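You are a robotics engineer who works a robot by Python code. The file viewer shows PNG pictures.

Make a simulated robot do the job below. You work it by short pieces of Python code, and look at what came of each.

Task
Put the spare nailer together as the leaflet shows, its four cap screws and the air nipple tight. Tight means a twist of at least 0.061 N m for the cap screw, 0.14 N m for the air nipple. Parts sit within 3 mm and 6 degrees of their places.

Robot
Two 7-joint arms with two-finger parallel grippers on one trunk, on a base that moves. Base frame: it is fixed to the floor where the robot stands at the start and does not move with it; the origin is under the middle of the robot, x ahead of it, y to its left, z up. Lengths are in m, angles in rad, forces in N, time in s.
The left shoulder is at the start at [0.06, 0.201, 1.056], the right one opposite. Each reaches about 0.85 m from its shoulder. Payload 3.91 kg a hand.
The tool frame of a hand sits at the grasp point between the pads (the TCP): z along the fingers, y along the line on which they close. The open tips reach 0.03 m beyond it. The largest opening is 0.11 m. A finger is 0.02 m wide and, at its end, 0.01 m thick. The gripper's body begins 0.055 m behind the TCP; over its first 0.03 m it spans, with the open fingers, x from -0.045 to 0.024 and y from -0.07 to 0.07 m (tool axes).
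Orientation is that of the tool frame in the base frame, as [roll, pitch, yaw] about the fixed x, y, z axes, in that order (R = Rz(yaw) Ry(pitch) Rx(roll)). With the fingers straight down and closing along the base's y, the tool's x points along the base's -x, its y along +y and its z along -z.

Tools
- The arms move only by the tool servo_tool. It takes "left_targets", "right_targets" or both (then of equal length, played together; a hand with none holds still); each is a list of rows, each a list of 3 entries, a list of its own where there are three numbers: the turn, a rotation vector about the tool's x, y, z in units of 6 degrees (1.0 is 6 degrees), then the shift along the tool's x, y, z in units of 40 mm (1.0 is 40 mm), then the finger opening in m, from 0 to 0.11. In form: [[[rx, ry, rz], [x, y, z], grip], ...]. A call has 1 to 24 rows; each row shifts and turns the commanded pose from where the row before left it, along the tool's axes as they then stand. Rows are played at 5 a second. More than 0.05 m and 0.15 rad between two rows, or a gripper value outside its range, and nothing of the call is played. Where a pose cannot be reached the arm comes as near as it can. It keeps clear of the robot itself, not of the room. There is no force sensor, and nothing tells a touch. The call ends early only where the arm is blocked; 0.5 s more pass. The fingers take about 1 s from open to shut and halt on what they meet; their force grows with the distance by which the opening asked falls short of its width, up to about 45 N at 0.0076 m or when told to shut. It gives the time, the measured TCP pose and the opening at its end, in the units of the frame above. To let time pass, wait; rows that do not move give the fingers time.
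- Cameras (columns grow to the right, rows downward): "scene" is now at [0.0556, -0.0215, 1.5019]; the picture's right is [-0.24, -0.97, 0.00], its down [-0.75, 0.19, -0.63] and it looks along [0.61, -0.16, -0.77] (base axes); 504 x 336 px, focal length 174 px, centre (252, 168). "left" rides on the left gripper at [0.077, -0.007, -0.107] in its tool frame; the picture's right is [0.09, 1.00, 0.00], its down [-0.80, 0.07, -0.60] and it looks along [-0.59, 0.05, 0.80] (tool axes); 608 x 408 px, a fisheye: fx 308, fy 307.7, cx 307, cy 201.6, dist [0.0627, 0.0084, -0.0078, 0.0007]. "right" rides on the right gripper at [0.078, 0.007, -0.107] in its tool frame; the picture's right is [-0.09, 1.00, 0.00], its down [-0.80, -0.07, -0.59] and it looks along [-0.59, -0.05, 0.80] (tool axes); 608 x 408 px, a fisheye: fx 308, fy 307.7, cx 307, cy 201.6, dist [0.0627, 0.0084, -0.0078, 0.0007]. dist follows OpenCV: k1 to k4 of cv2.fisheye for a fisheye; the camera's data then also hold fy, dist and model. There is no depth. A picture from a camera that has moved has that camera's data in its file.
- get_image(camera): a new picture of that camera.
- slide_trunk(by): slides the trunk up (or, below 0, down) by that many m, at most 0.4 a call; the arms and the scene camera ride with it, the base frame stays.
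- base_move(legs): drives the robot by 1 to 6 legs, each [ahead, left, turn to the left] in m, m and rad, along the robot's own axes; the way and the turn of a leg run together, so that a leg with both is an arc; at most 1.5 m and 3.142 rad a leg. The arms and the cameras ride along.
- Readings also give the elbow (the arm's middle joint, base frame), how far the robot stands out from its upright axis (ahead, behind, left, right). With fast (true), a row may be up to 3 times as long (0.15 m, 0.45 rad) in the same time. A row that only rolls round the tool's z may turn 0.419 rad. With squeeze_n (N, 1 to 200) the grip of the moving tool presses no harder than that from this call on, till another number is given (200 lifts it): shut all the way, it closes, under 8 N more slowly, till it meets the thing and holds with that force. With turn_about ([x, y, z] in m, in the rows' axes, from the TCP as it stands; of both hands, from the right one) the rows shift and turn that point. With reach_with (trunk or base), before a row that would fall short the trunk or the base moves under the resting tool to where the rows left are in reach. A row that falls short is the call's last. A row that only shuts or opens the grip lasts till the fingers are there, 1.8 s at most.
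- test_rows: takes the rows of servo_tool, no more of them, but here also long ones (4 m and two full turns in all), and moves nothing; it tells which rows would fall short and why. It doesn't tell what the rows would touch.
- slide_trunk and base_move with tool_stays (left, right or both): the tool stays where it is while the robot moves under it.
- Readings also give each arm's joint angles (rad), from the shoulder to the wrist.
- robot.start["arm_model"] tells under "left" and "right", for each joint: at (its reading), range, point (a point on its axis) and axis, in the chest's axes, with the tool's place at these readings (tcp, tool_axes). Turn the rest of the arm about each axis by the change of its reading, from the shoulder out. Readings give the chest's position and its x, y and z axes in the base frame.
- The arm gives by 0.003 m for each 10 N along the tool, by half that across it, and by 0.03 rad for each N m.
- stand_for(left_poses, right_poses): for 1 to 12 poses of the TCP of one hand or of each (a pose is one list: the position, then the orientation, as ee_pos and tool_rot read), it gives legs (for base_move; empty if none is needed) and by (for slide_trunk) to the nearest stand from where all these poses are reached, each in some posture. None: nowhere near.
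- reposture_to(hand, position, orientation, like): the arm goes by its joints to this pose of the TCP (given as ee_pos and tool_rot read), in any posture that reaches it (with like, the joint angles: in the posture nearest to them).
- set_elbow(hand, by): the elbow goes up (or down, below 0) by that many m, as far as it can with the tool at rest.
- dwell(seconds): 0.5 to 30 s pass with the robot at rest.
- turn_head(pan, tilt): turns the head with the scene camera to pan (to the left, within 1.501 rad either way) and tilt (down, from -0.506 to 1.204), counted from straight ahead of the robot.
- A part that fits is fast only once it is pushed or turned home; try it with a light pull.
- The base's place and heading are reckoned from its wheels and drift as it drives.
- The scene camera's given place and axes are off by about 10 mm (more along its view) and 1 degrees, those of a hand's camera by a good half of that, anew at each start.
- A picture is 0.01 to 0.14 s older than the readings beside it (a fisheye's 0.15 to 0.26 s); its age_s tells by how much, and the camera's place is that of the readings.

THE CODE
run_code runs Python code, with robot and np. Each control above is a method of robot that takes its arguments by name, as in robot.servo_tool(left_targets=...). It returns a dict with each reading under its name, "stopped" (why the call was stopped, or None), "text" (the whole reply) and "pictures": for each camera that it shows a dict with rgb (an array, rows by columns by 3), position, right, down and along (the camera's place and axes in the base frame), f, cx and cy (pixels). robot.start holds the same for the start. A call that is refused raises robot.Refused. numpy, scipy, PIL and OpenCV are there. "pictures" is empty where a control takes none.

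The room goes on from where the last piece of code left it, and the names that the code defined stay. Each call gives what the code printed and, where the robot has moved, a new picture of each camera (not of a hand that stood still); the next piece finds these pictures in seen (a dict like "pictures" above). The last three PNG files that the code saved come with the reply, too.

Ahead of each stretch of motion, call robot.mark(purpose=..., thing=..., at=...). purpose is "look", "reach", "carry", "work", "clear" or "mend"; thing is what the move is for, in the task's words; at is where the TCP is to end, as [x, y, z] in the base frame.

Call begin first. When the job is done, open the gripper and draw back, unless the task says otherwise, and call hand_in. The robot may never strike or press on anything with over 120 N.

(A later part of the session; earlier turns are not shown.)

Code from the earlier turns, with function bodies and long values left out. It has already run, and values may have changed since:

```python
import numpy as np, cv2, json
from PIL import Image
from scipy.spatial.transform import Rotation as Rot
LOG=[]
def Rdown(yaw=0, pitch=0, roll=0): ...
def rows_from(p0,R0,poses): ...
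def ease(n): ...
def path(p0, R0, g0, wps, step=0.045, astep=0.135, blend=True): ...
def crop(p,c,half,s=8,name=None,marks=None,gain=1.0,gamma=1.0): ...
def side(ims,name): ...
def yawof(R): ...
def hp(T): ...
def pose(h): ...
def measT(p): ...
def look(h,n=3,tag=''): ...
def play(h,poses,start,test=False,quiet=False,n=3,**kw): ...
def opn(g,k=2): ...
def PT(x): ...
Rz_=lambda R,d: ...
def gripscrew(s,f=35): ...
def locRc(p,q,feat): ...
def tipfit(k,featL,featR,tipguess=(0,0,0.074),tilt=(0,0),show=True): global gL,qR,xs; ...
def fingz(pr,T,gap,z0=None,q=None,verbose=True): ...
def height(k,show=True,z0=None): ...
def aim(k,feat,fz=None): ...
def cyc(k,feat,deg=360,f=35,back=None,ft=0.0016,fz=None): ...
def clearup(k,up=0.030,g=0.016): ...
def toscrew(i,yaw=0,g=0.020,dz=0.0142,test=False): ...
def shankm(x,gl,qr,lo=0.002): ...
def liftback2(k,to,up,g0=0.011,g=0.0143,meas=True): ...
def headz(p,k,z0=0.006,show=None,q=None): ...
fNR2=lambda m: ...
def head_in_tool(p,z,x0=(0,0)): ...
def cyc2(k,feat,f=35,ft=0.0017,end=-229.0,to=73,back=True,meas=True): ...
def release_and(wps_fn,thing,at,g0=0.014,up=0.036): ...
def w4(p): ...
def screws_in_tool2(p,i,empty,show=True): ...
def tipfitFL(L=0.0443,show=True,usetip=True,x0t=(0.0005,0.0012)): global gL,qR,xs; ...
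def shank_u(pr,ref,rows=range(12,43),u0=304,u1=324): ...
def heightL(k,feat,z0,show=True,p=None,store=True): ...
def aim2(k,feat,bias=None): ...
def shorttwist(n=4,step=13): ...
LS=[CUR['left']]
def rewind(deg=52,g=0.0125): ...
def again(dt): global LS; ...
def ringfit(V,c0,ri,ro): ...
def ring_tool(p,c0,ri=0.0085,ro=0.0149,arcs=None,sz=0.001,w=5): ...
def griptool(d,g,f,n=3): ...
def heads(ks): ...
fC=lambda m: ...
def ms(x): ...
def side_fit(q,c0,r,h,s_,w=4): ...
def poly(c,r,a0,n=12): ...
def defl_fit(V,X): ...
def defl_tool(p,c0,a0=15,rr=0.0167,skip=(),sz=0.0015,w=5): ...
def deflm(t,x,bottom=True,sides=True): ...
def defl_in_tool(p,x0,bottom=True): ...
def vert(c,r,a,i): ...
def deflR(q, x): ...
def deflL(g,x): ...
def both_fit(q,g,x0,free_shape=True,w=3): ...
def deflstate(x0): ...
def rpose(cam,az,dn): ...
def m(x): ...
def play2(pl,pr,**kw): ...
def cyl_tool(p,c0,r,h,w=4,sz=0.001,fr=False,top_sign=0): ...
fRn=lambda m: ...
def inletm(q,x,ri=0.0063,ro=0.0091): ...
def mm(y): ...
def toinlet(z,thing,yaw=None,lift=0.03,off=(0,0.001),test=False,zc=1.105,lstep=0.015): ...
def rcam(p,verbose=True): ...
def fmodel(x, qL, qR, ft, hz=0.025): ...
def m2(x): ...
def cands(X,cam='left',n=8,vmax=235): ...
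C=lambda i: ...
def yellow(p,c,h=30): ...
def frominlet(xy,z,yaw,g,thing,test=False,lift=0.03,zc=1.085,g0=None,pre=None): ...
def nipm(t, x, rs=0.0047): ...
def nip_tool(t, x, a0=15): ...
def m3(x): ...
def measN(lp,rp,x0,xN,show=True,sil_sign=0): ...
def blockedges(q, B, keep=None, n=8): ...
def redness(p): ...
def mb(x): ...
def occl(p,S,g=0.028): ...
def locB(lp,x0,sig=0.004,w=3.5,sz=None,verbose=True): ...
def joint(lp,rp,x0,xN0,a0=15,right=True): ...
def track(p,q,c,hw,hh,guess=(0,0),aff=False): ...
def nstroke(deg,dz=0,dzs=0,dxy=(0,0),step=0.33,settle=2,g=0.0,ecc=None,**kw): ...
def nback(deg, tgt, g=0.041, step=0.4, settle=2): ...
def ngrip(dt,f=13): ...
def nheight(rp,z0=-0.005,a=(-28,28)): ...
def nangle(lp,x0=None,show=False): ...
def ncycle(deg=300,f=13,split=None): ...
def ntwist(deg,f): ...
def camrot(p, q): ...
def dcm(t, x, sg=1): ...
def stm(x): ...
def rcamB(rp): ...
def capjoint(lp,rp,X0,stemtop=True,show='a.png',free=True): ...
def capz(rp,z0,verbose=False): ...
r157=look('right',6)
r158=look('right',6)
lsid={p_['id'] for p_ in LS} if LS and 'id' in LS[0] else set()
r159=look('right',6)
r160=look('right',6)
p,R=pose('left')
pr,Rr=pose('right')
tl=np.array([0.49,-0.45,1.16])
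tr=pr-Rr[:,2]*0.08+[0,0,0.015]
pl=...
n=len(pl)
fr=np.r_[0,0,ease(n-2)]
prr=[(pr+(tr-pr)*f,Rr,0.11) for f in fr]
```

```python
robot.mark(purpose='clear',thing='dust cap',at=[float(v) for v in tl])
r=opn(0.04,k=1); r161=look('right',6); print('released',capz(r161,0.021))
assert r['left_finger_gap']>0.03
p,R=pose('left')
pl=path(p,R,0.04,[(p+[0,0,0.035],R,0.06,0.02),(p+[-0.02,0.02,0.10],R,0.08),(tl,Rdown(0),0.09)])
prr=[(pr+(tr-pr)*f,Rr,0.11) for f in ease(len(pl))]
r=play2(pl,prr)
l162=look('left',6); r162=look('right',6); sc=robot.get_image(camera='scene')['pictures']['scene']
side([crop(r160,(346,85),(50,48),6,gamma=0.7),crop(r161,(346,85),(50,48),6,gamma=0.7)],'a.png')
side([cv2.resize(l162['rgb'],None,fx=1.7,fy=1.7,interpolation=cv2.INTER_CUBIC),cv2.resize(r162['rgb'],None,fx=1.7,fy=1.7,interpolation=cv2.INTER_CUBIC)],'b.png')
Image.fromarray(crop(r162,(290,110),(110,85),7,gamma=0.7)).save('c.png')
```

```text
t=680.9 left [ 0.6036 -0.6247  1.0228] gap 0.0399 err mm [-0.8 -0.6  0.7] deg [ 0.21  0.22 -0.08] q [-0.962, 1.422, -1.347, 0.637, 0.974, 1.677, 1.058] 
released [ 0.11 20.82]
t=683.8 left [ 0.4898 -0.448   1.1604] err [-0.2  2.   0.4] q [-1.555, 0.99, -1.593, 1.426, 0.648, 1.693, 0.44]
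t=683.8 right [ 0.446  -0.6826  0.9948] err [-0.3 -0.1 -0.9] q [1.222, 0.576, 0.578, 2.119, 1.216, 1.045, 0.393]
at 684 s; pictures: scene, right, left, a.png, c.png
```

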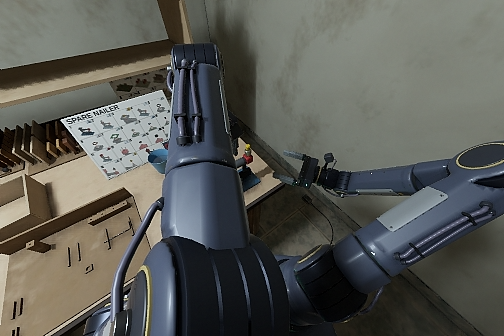

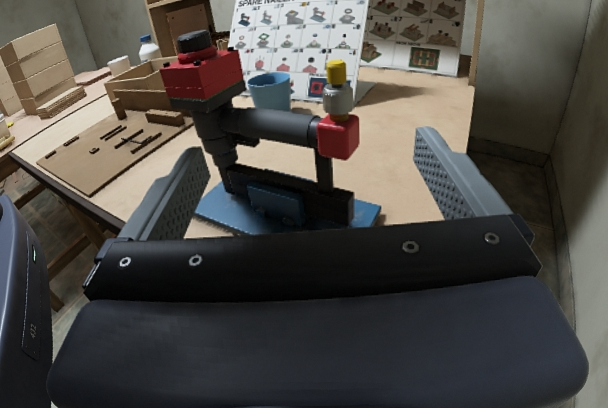

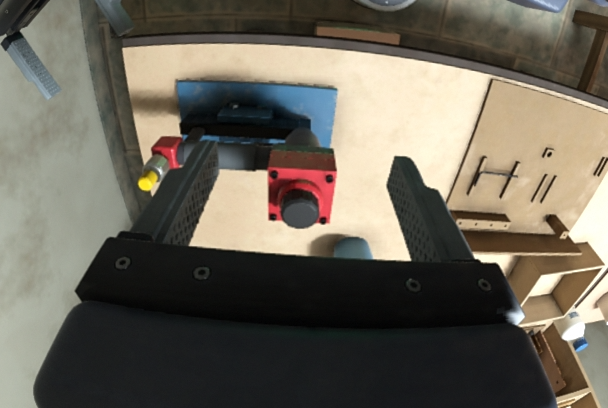

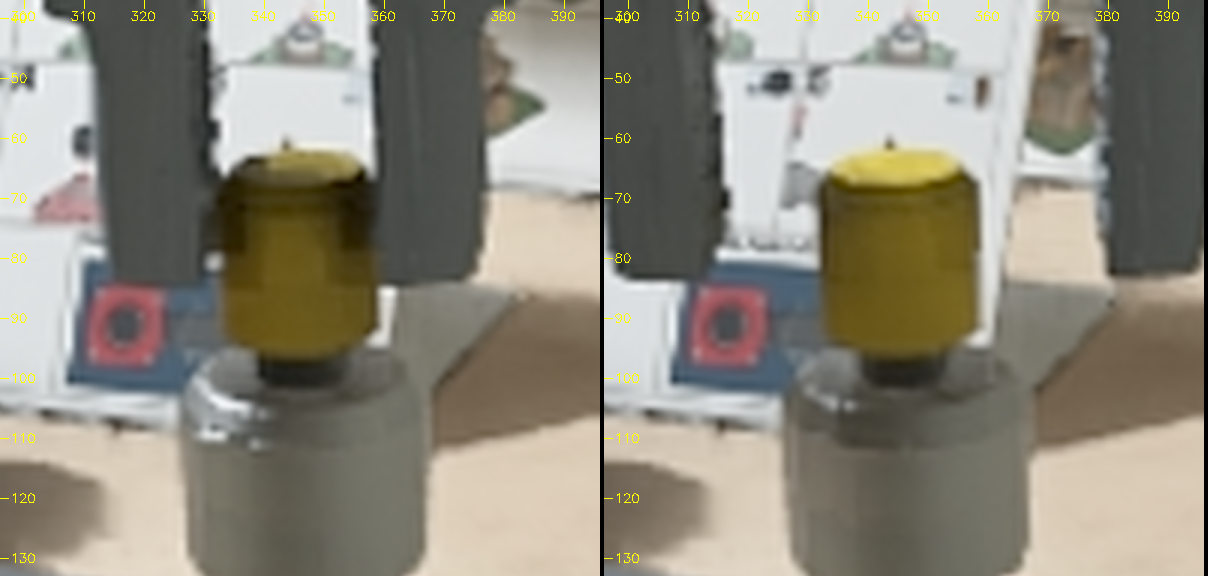

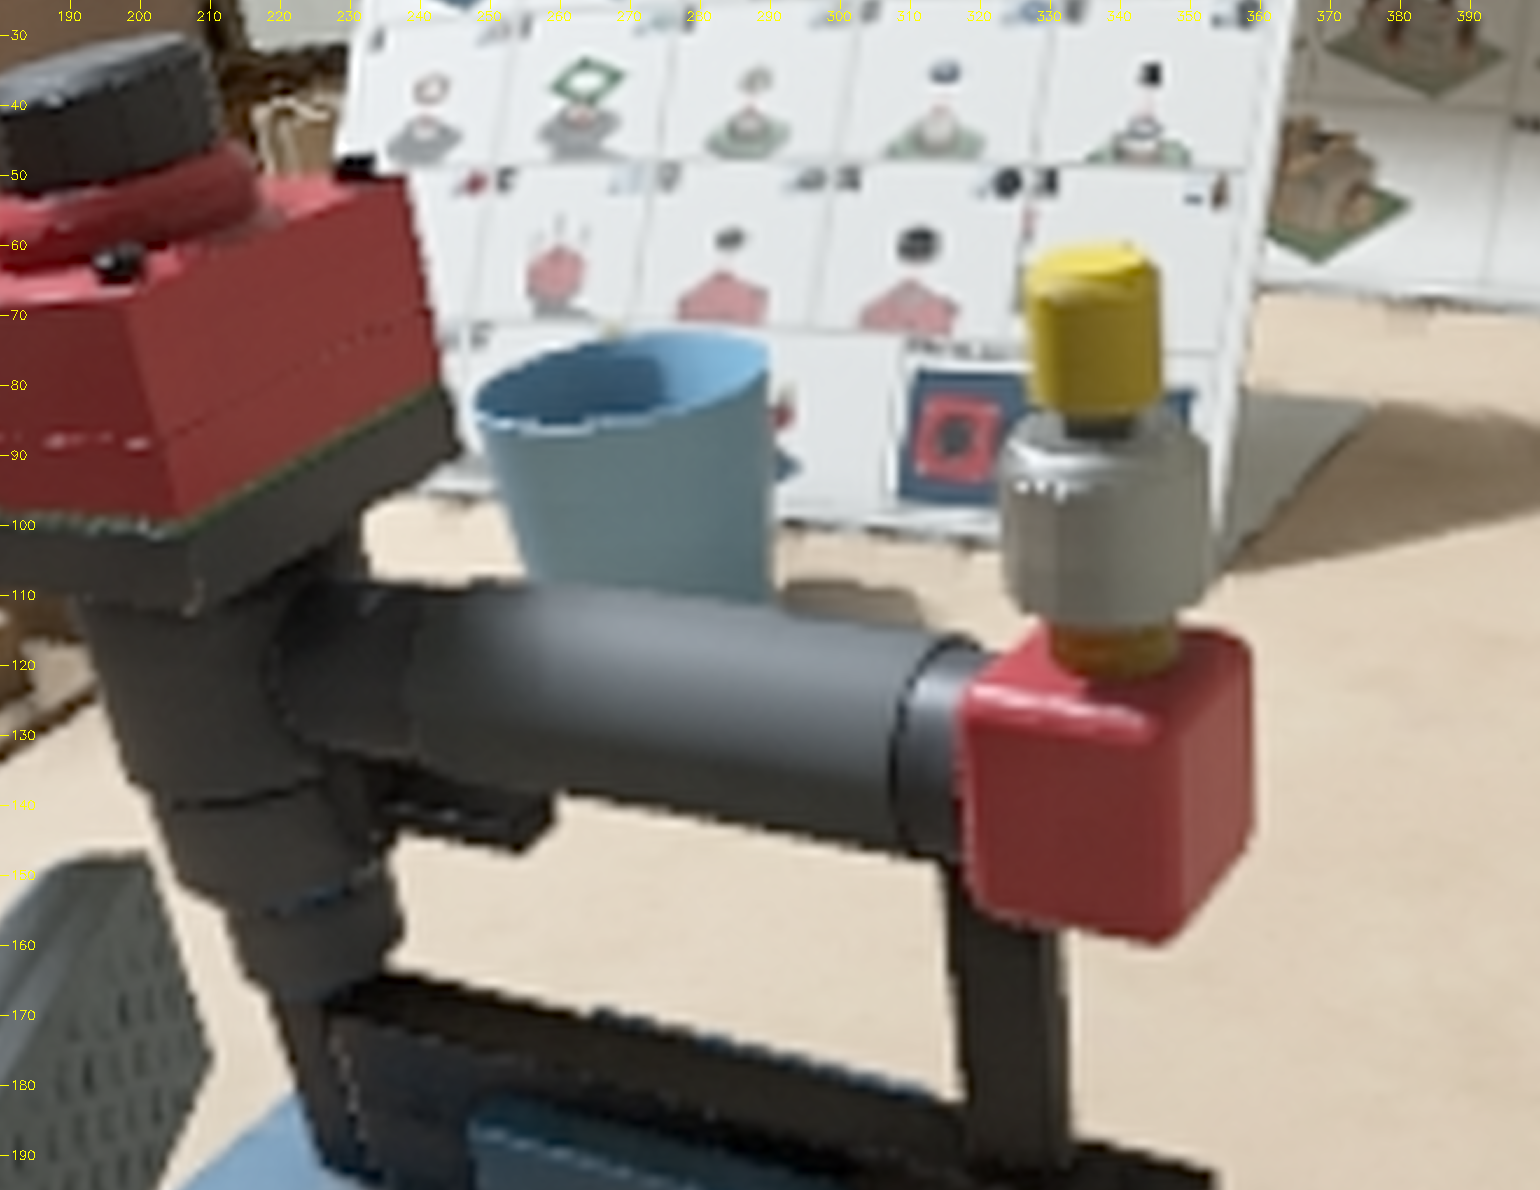

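```python
side([crop(l162,(300,190),(50,50),8,gamma=0.7),crop(l162,(525,165),(82,95),5,gamma=1.0),crop(r162,(110,140),(85,65),5,gamma=0.7)],'d.png')
```

```text
at 684 s; pictures: none, as the robot has not moved
```

View /workdir/runs/start0/d.png

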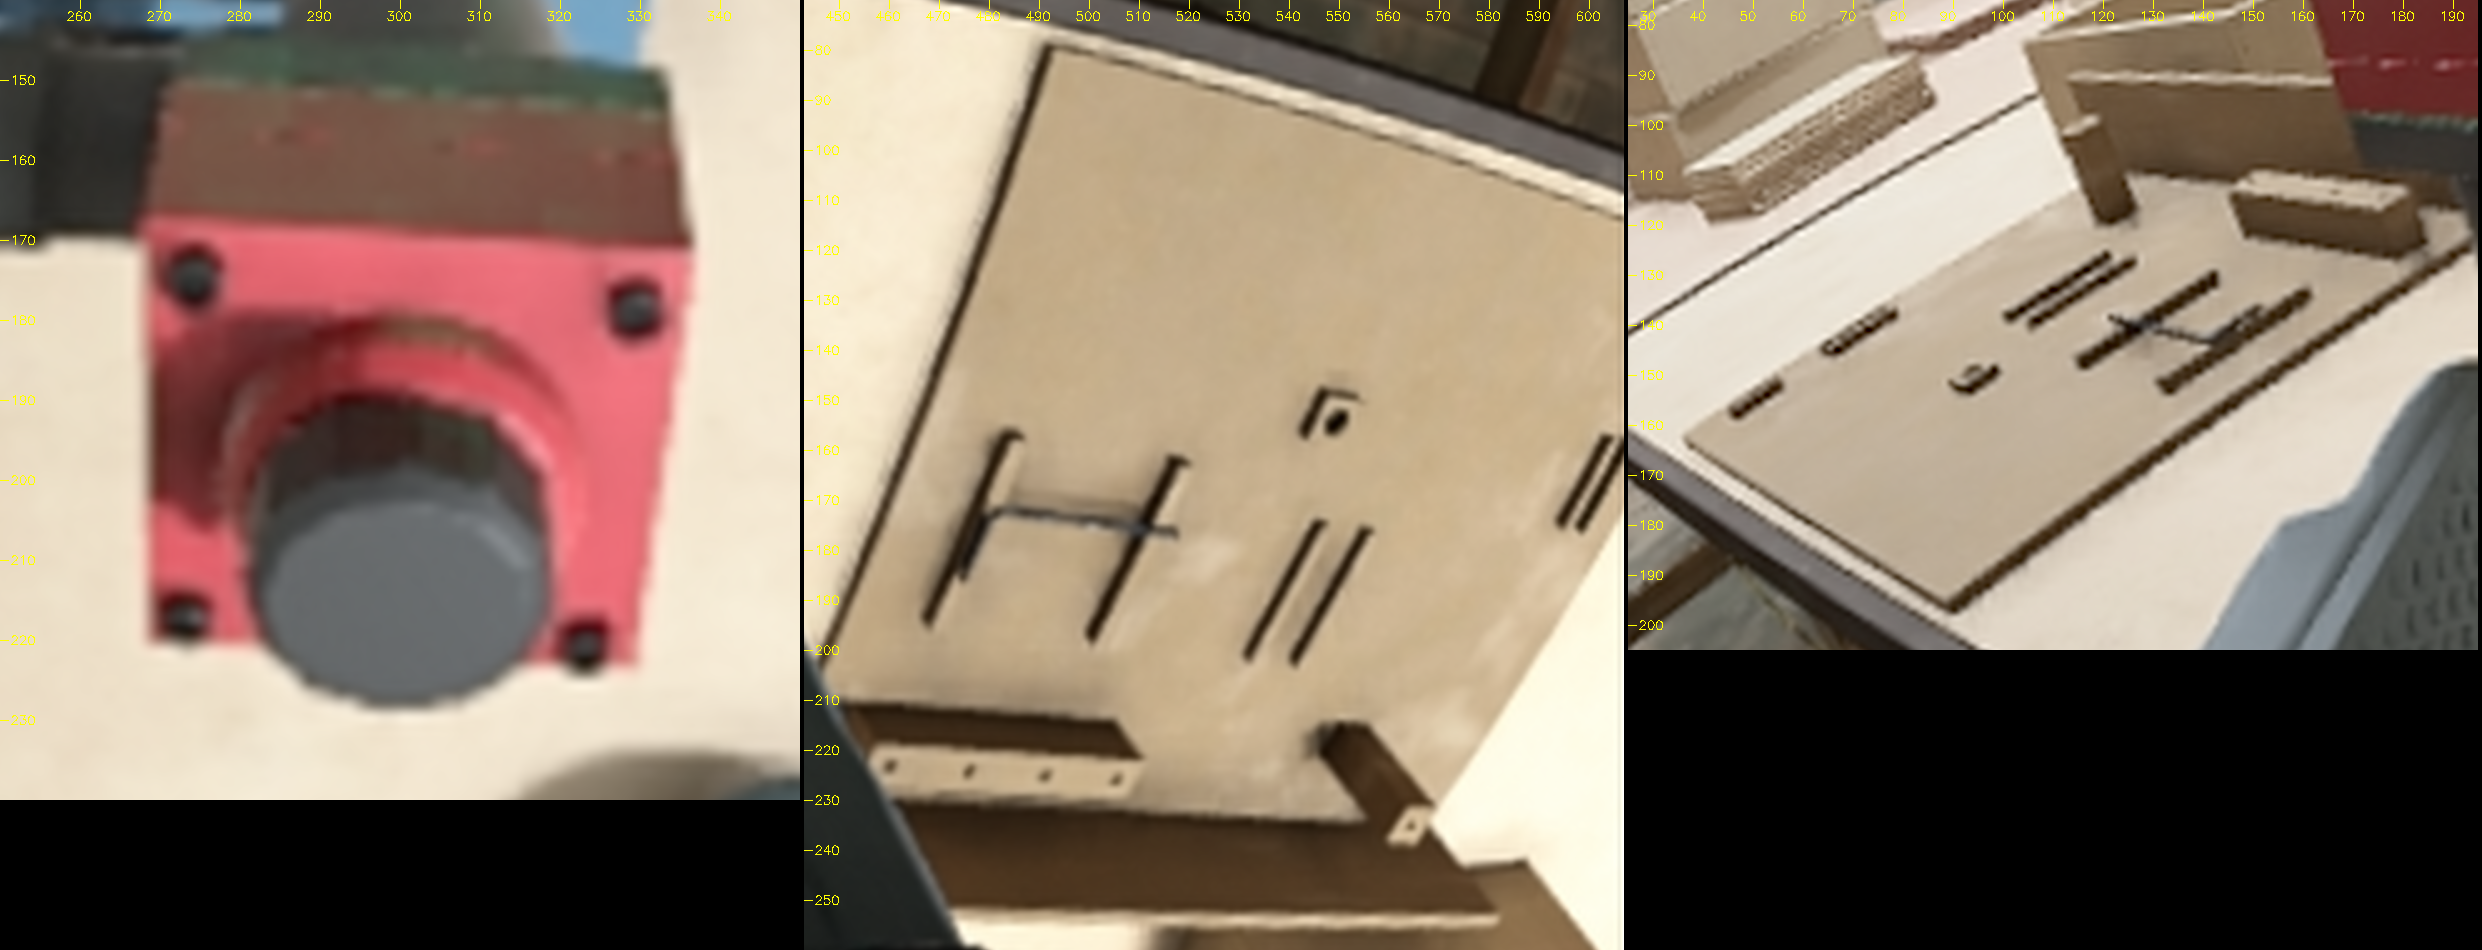

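Request:
hand_in()

```text
Handed in.
```

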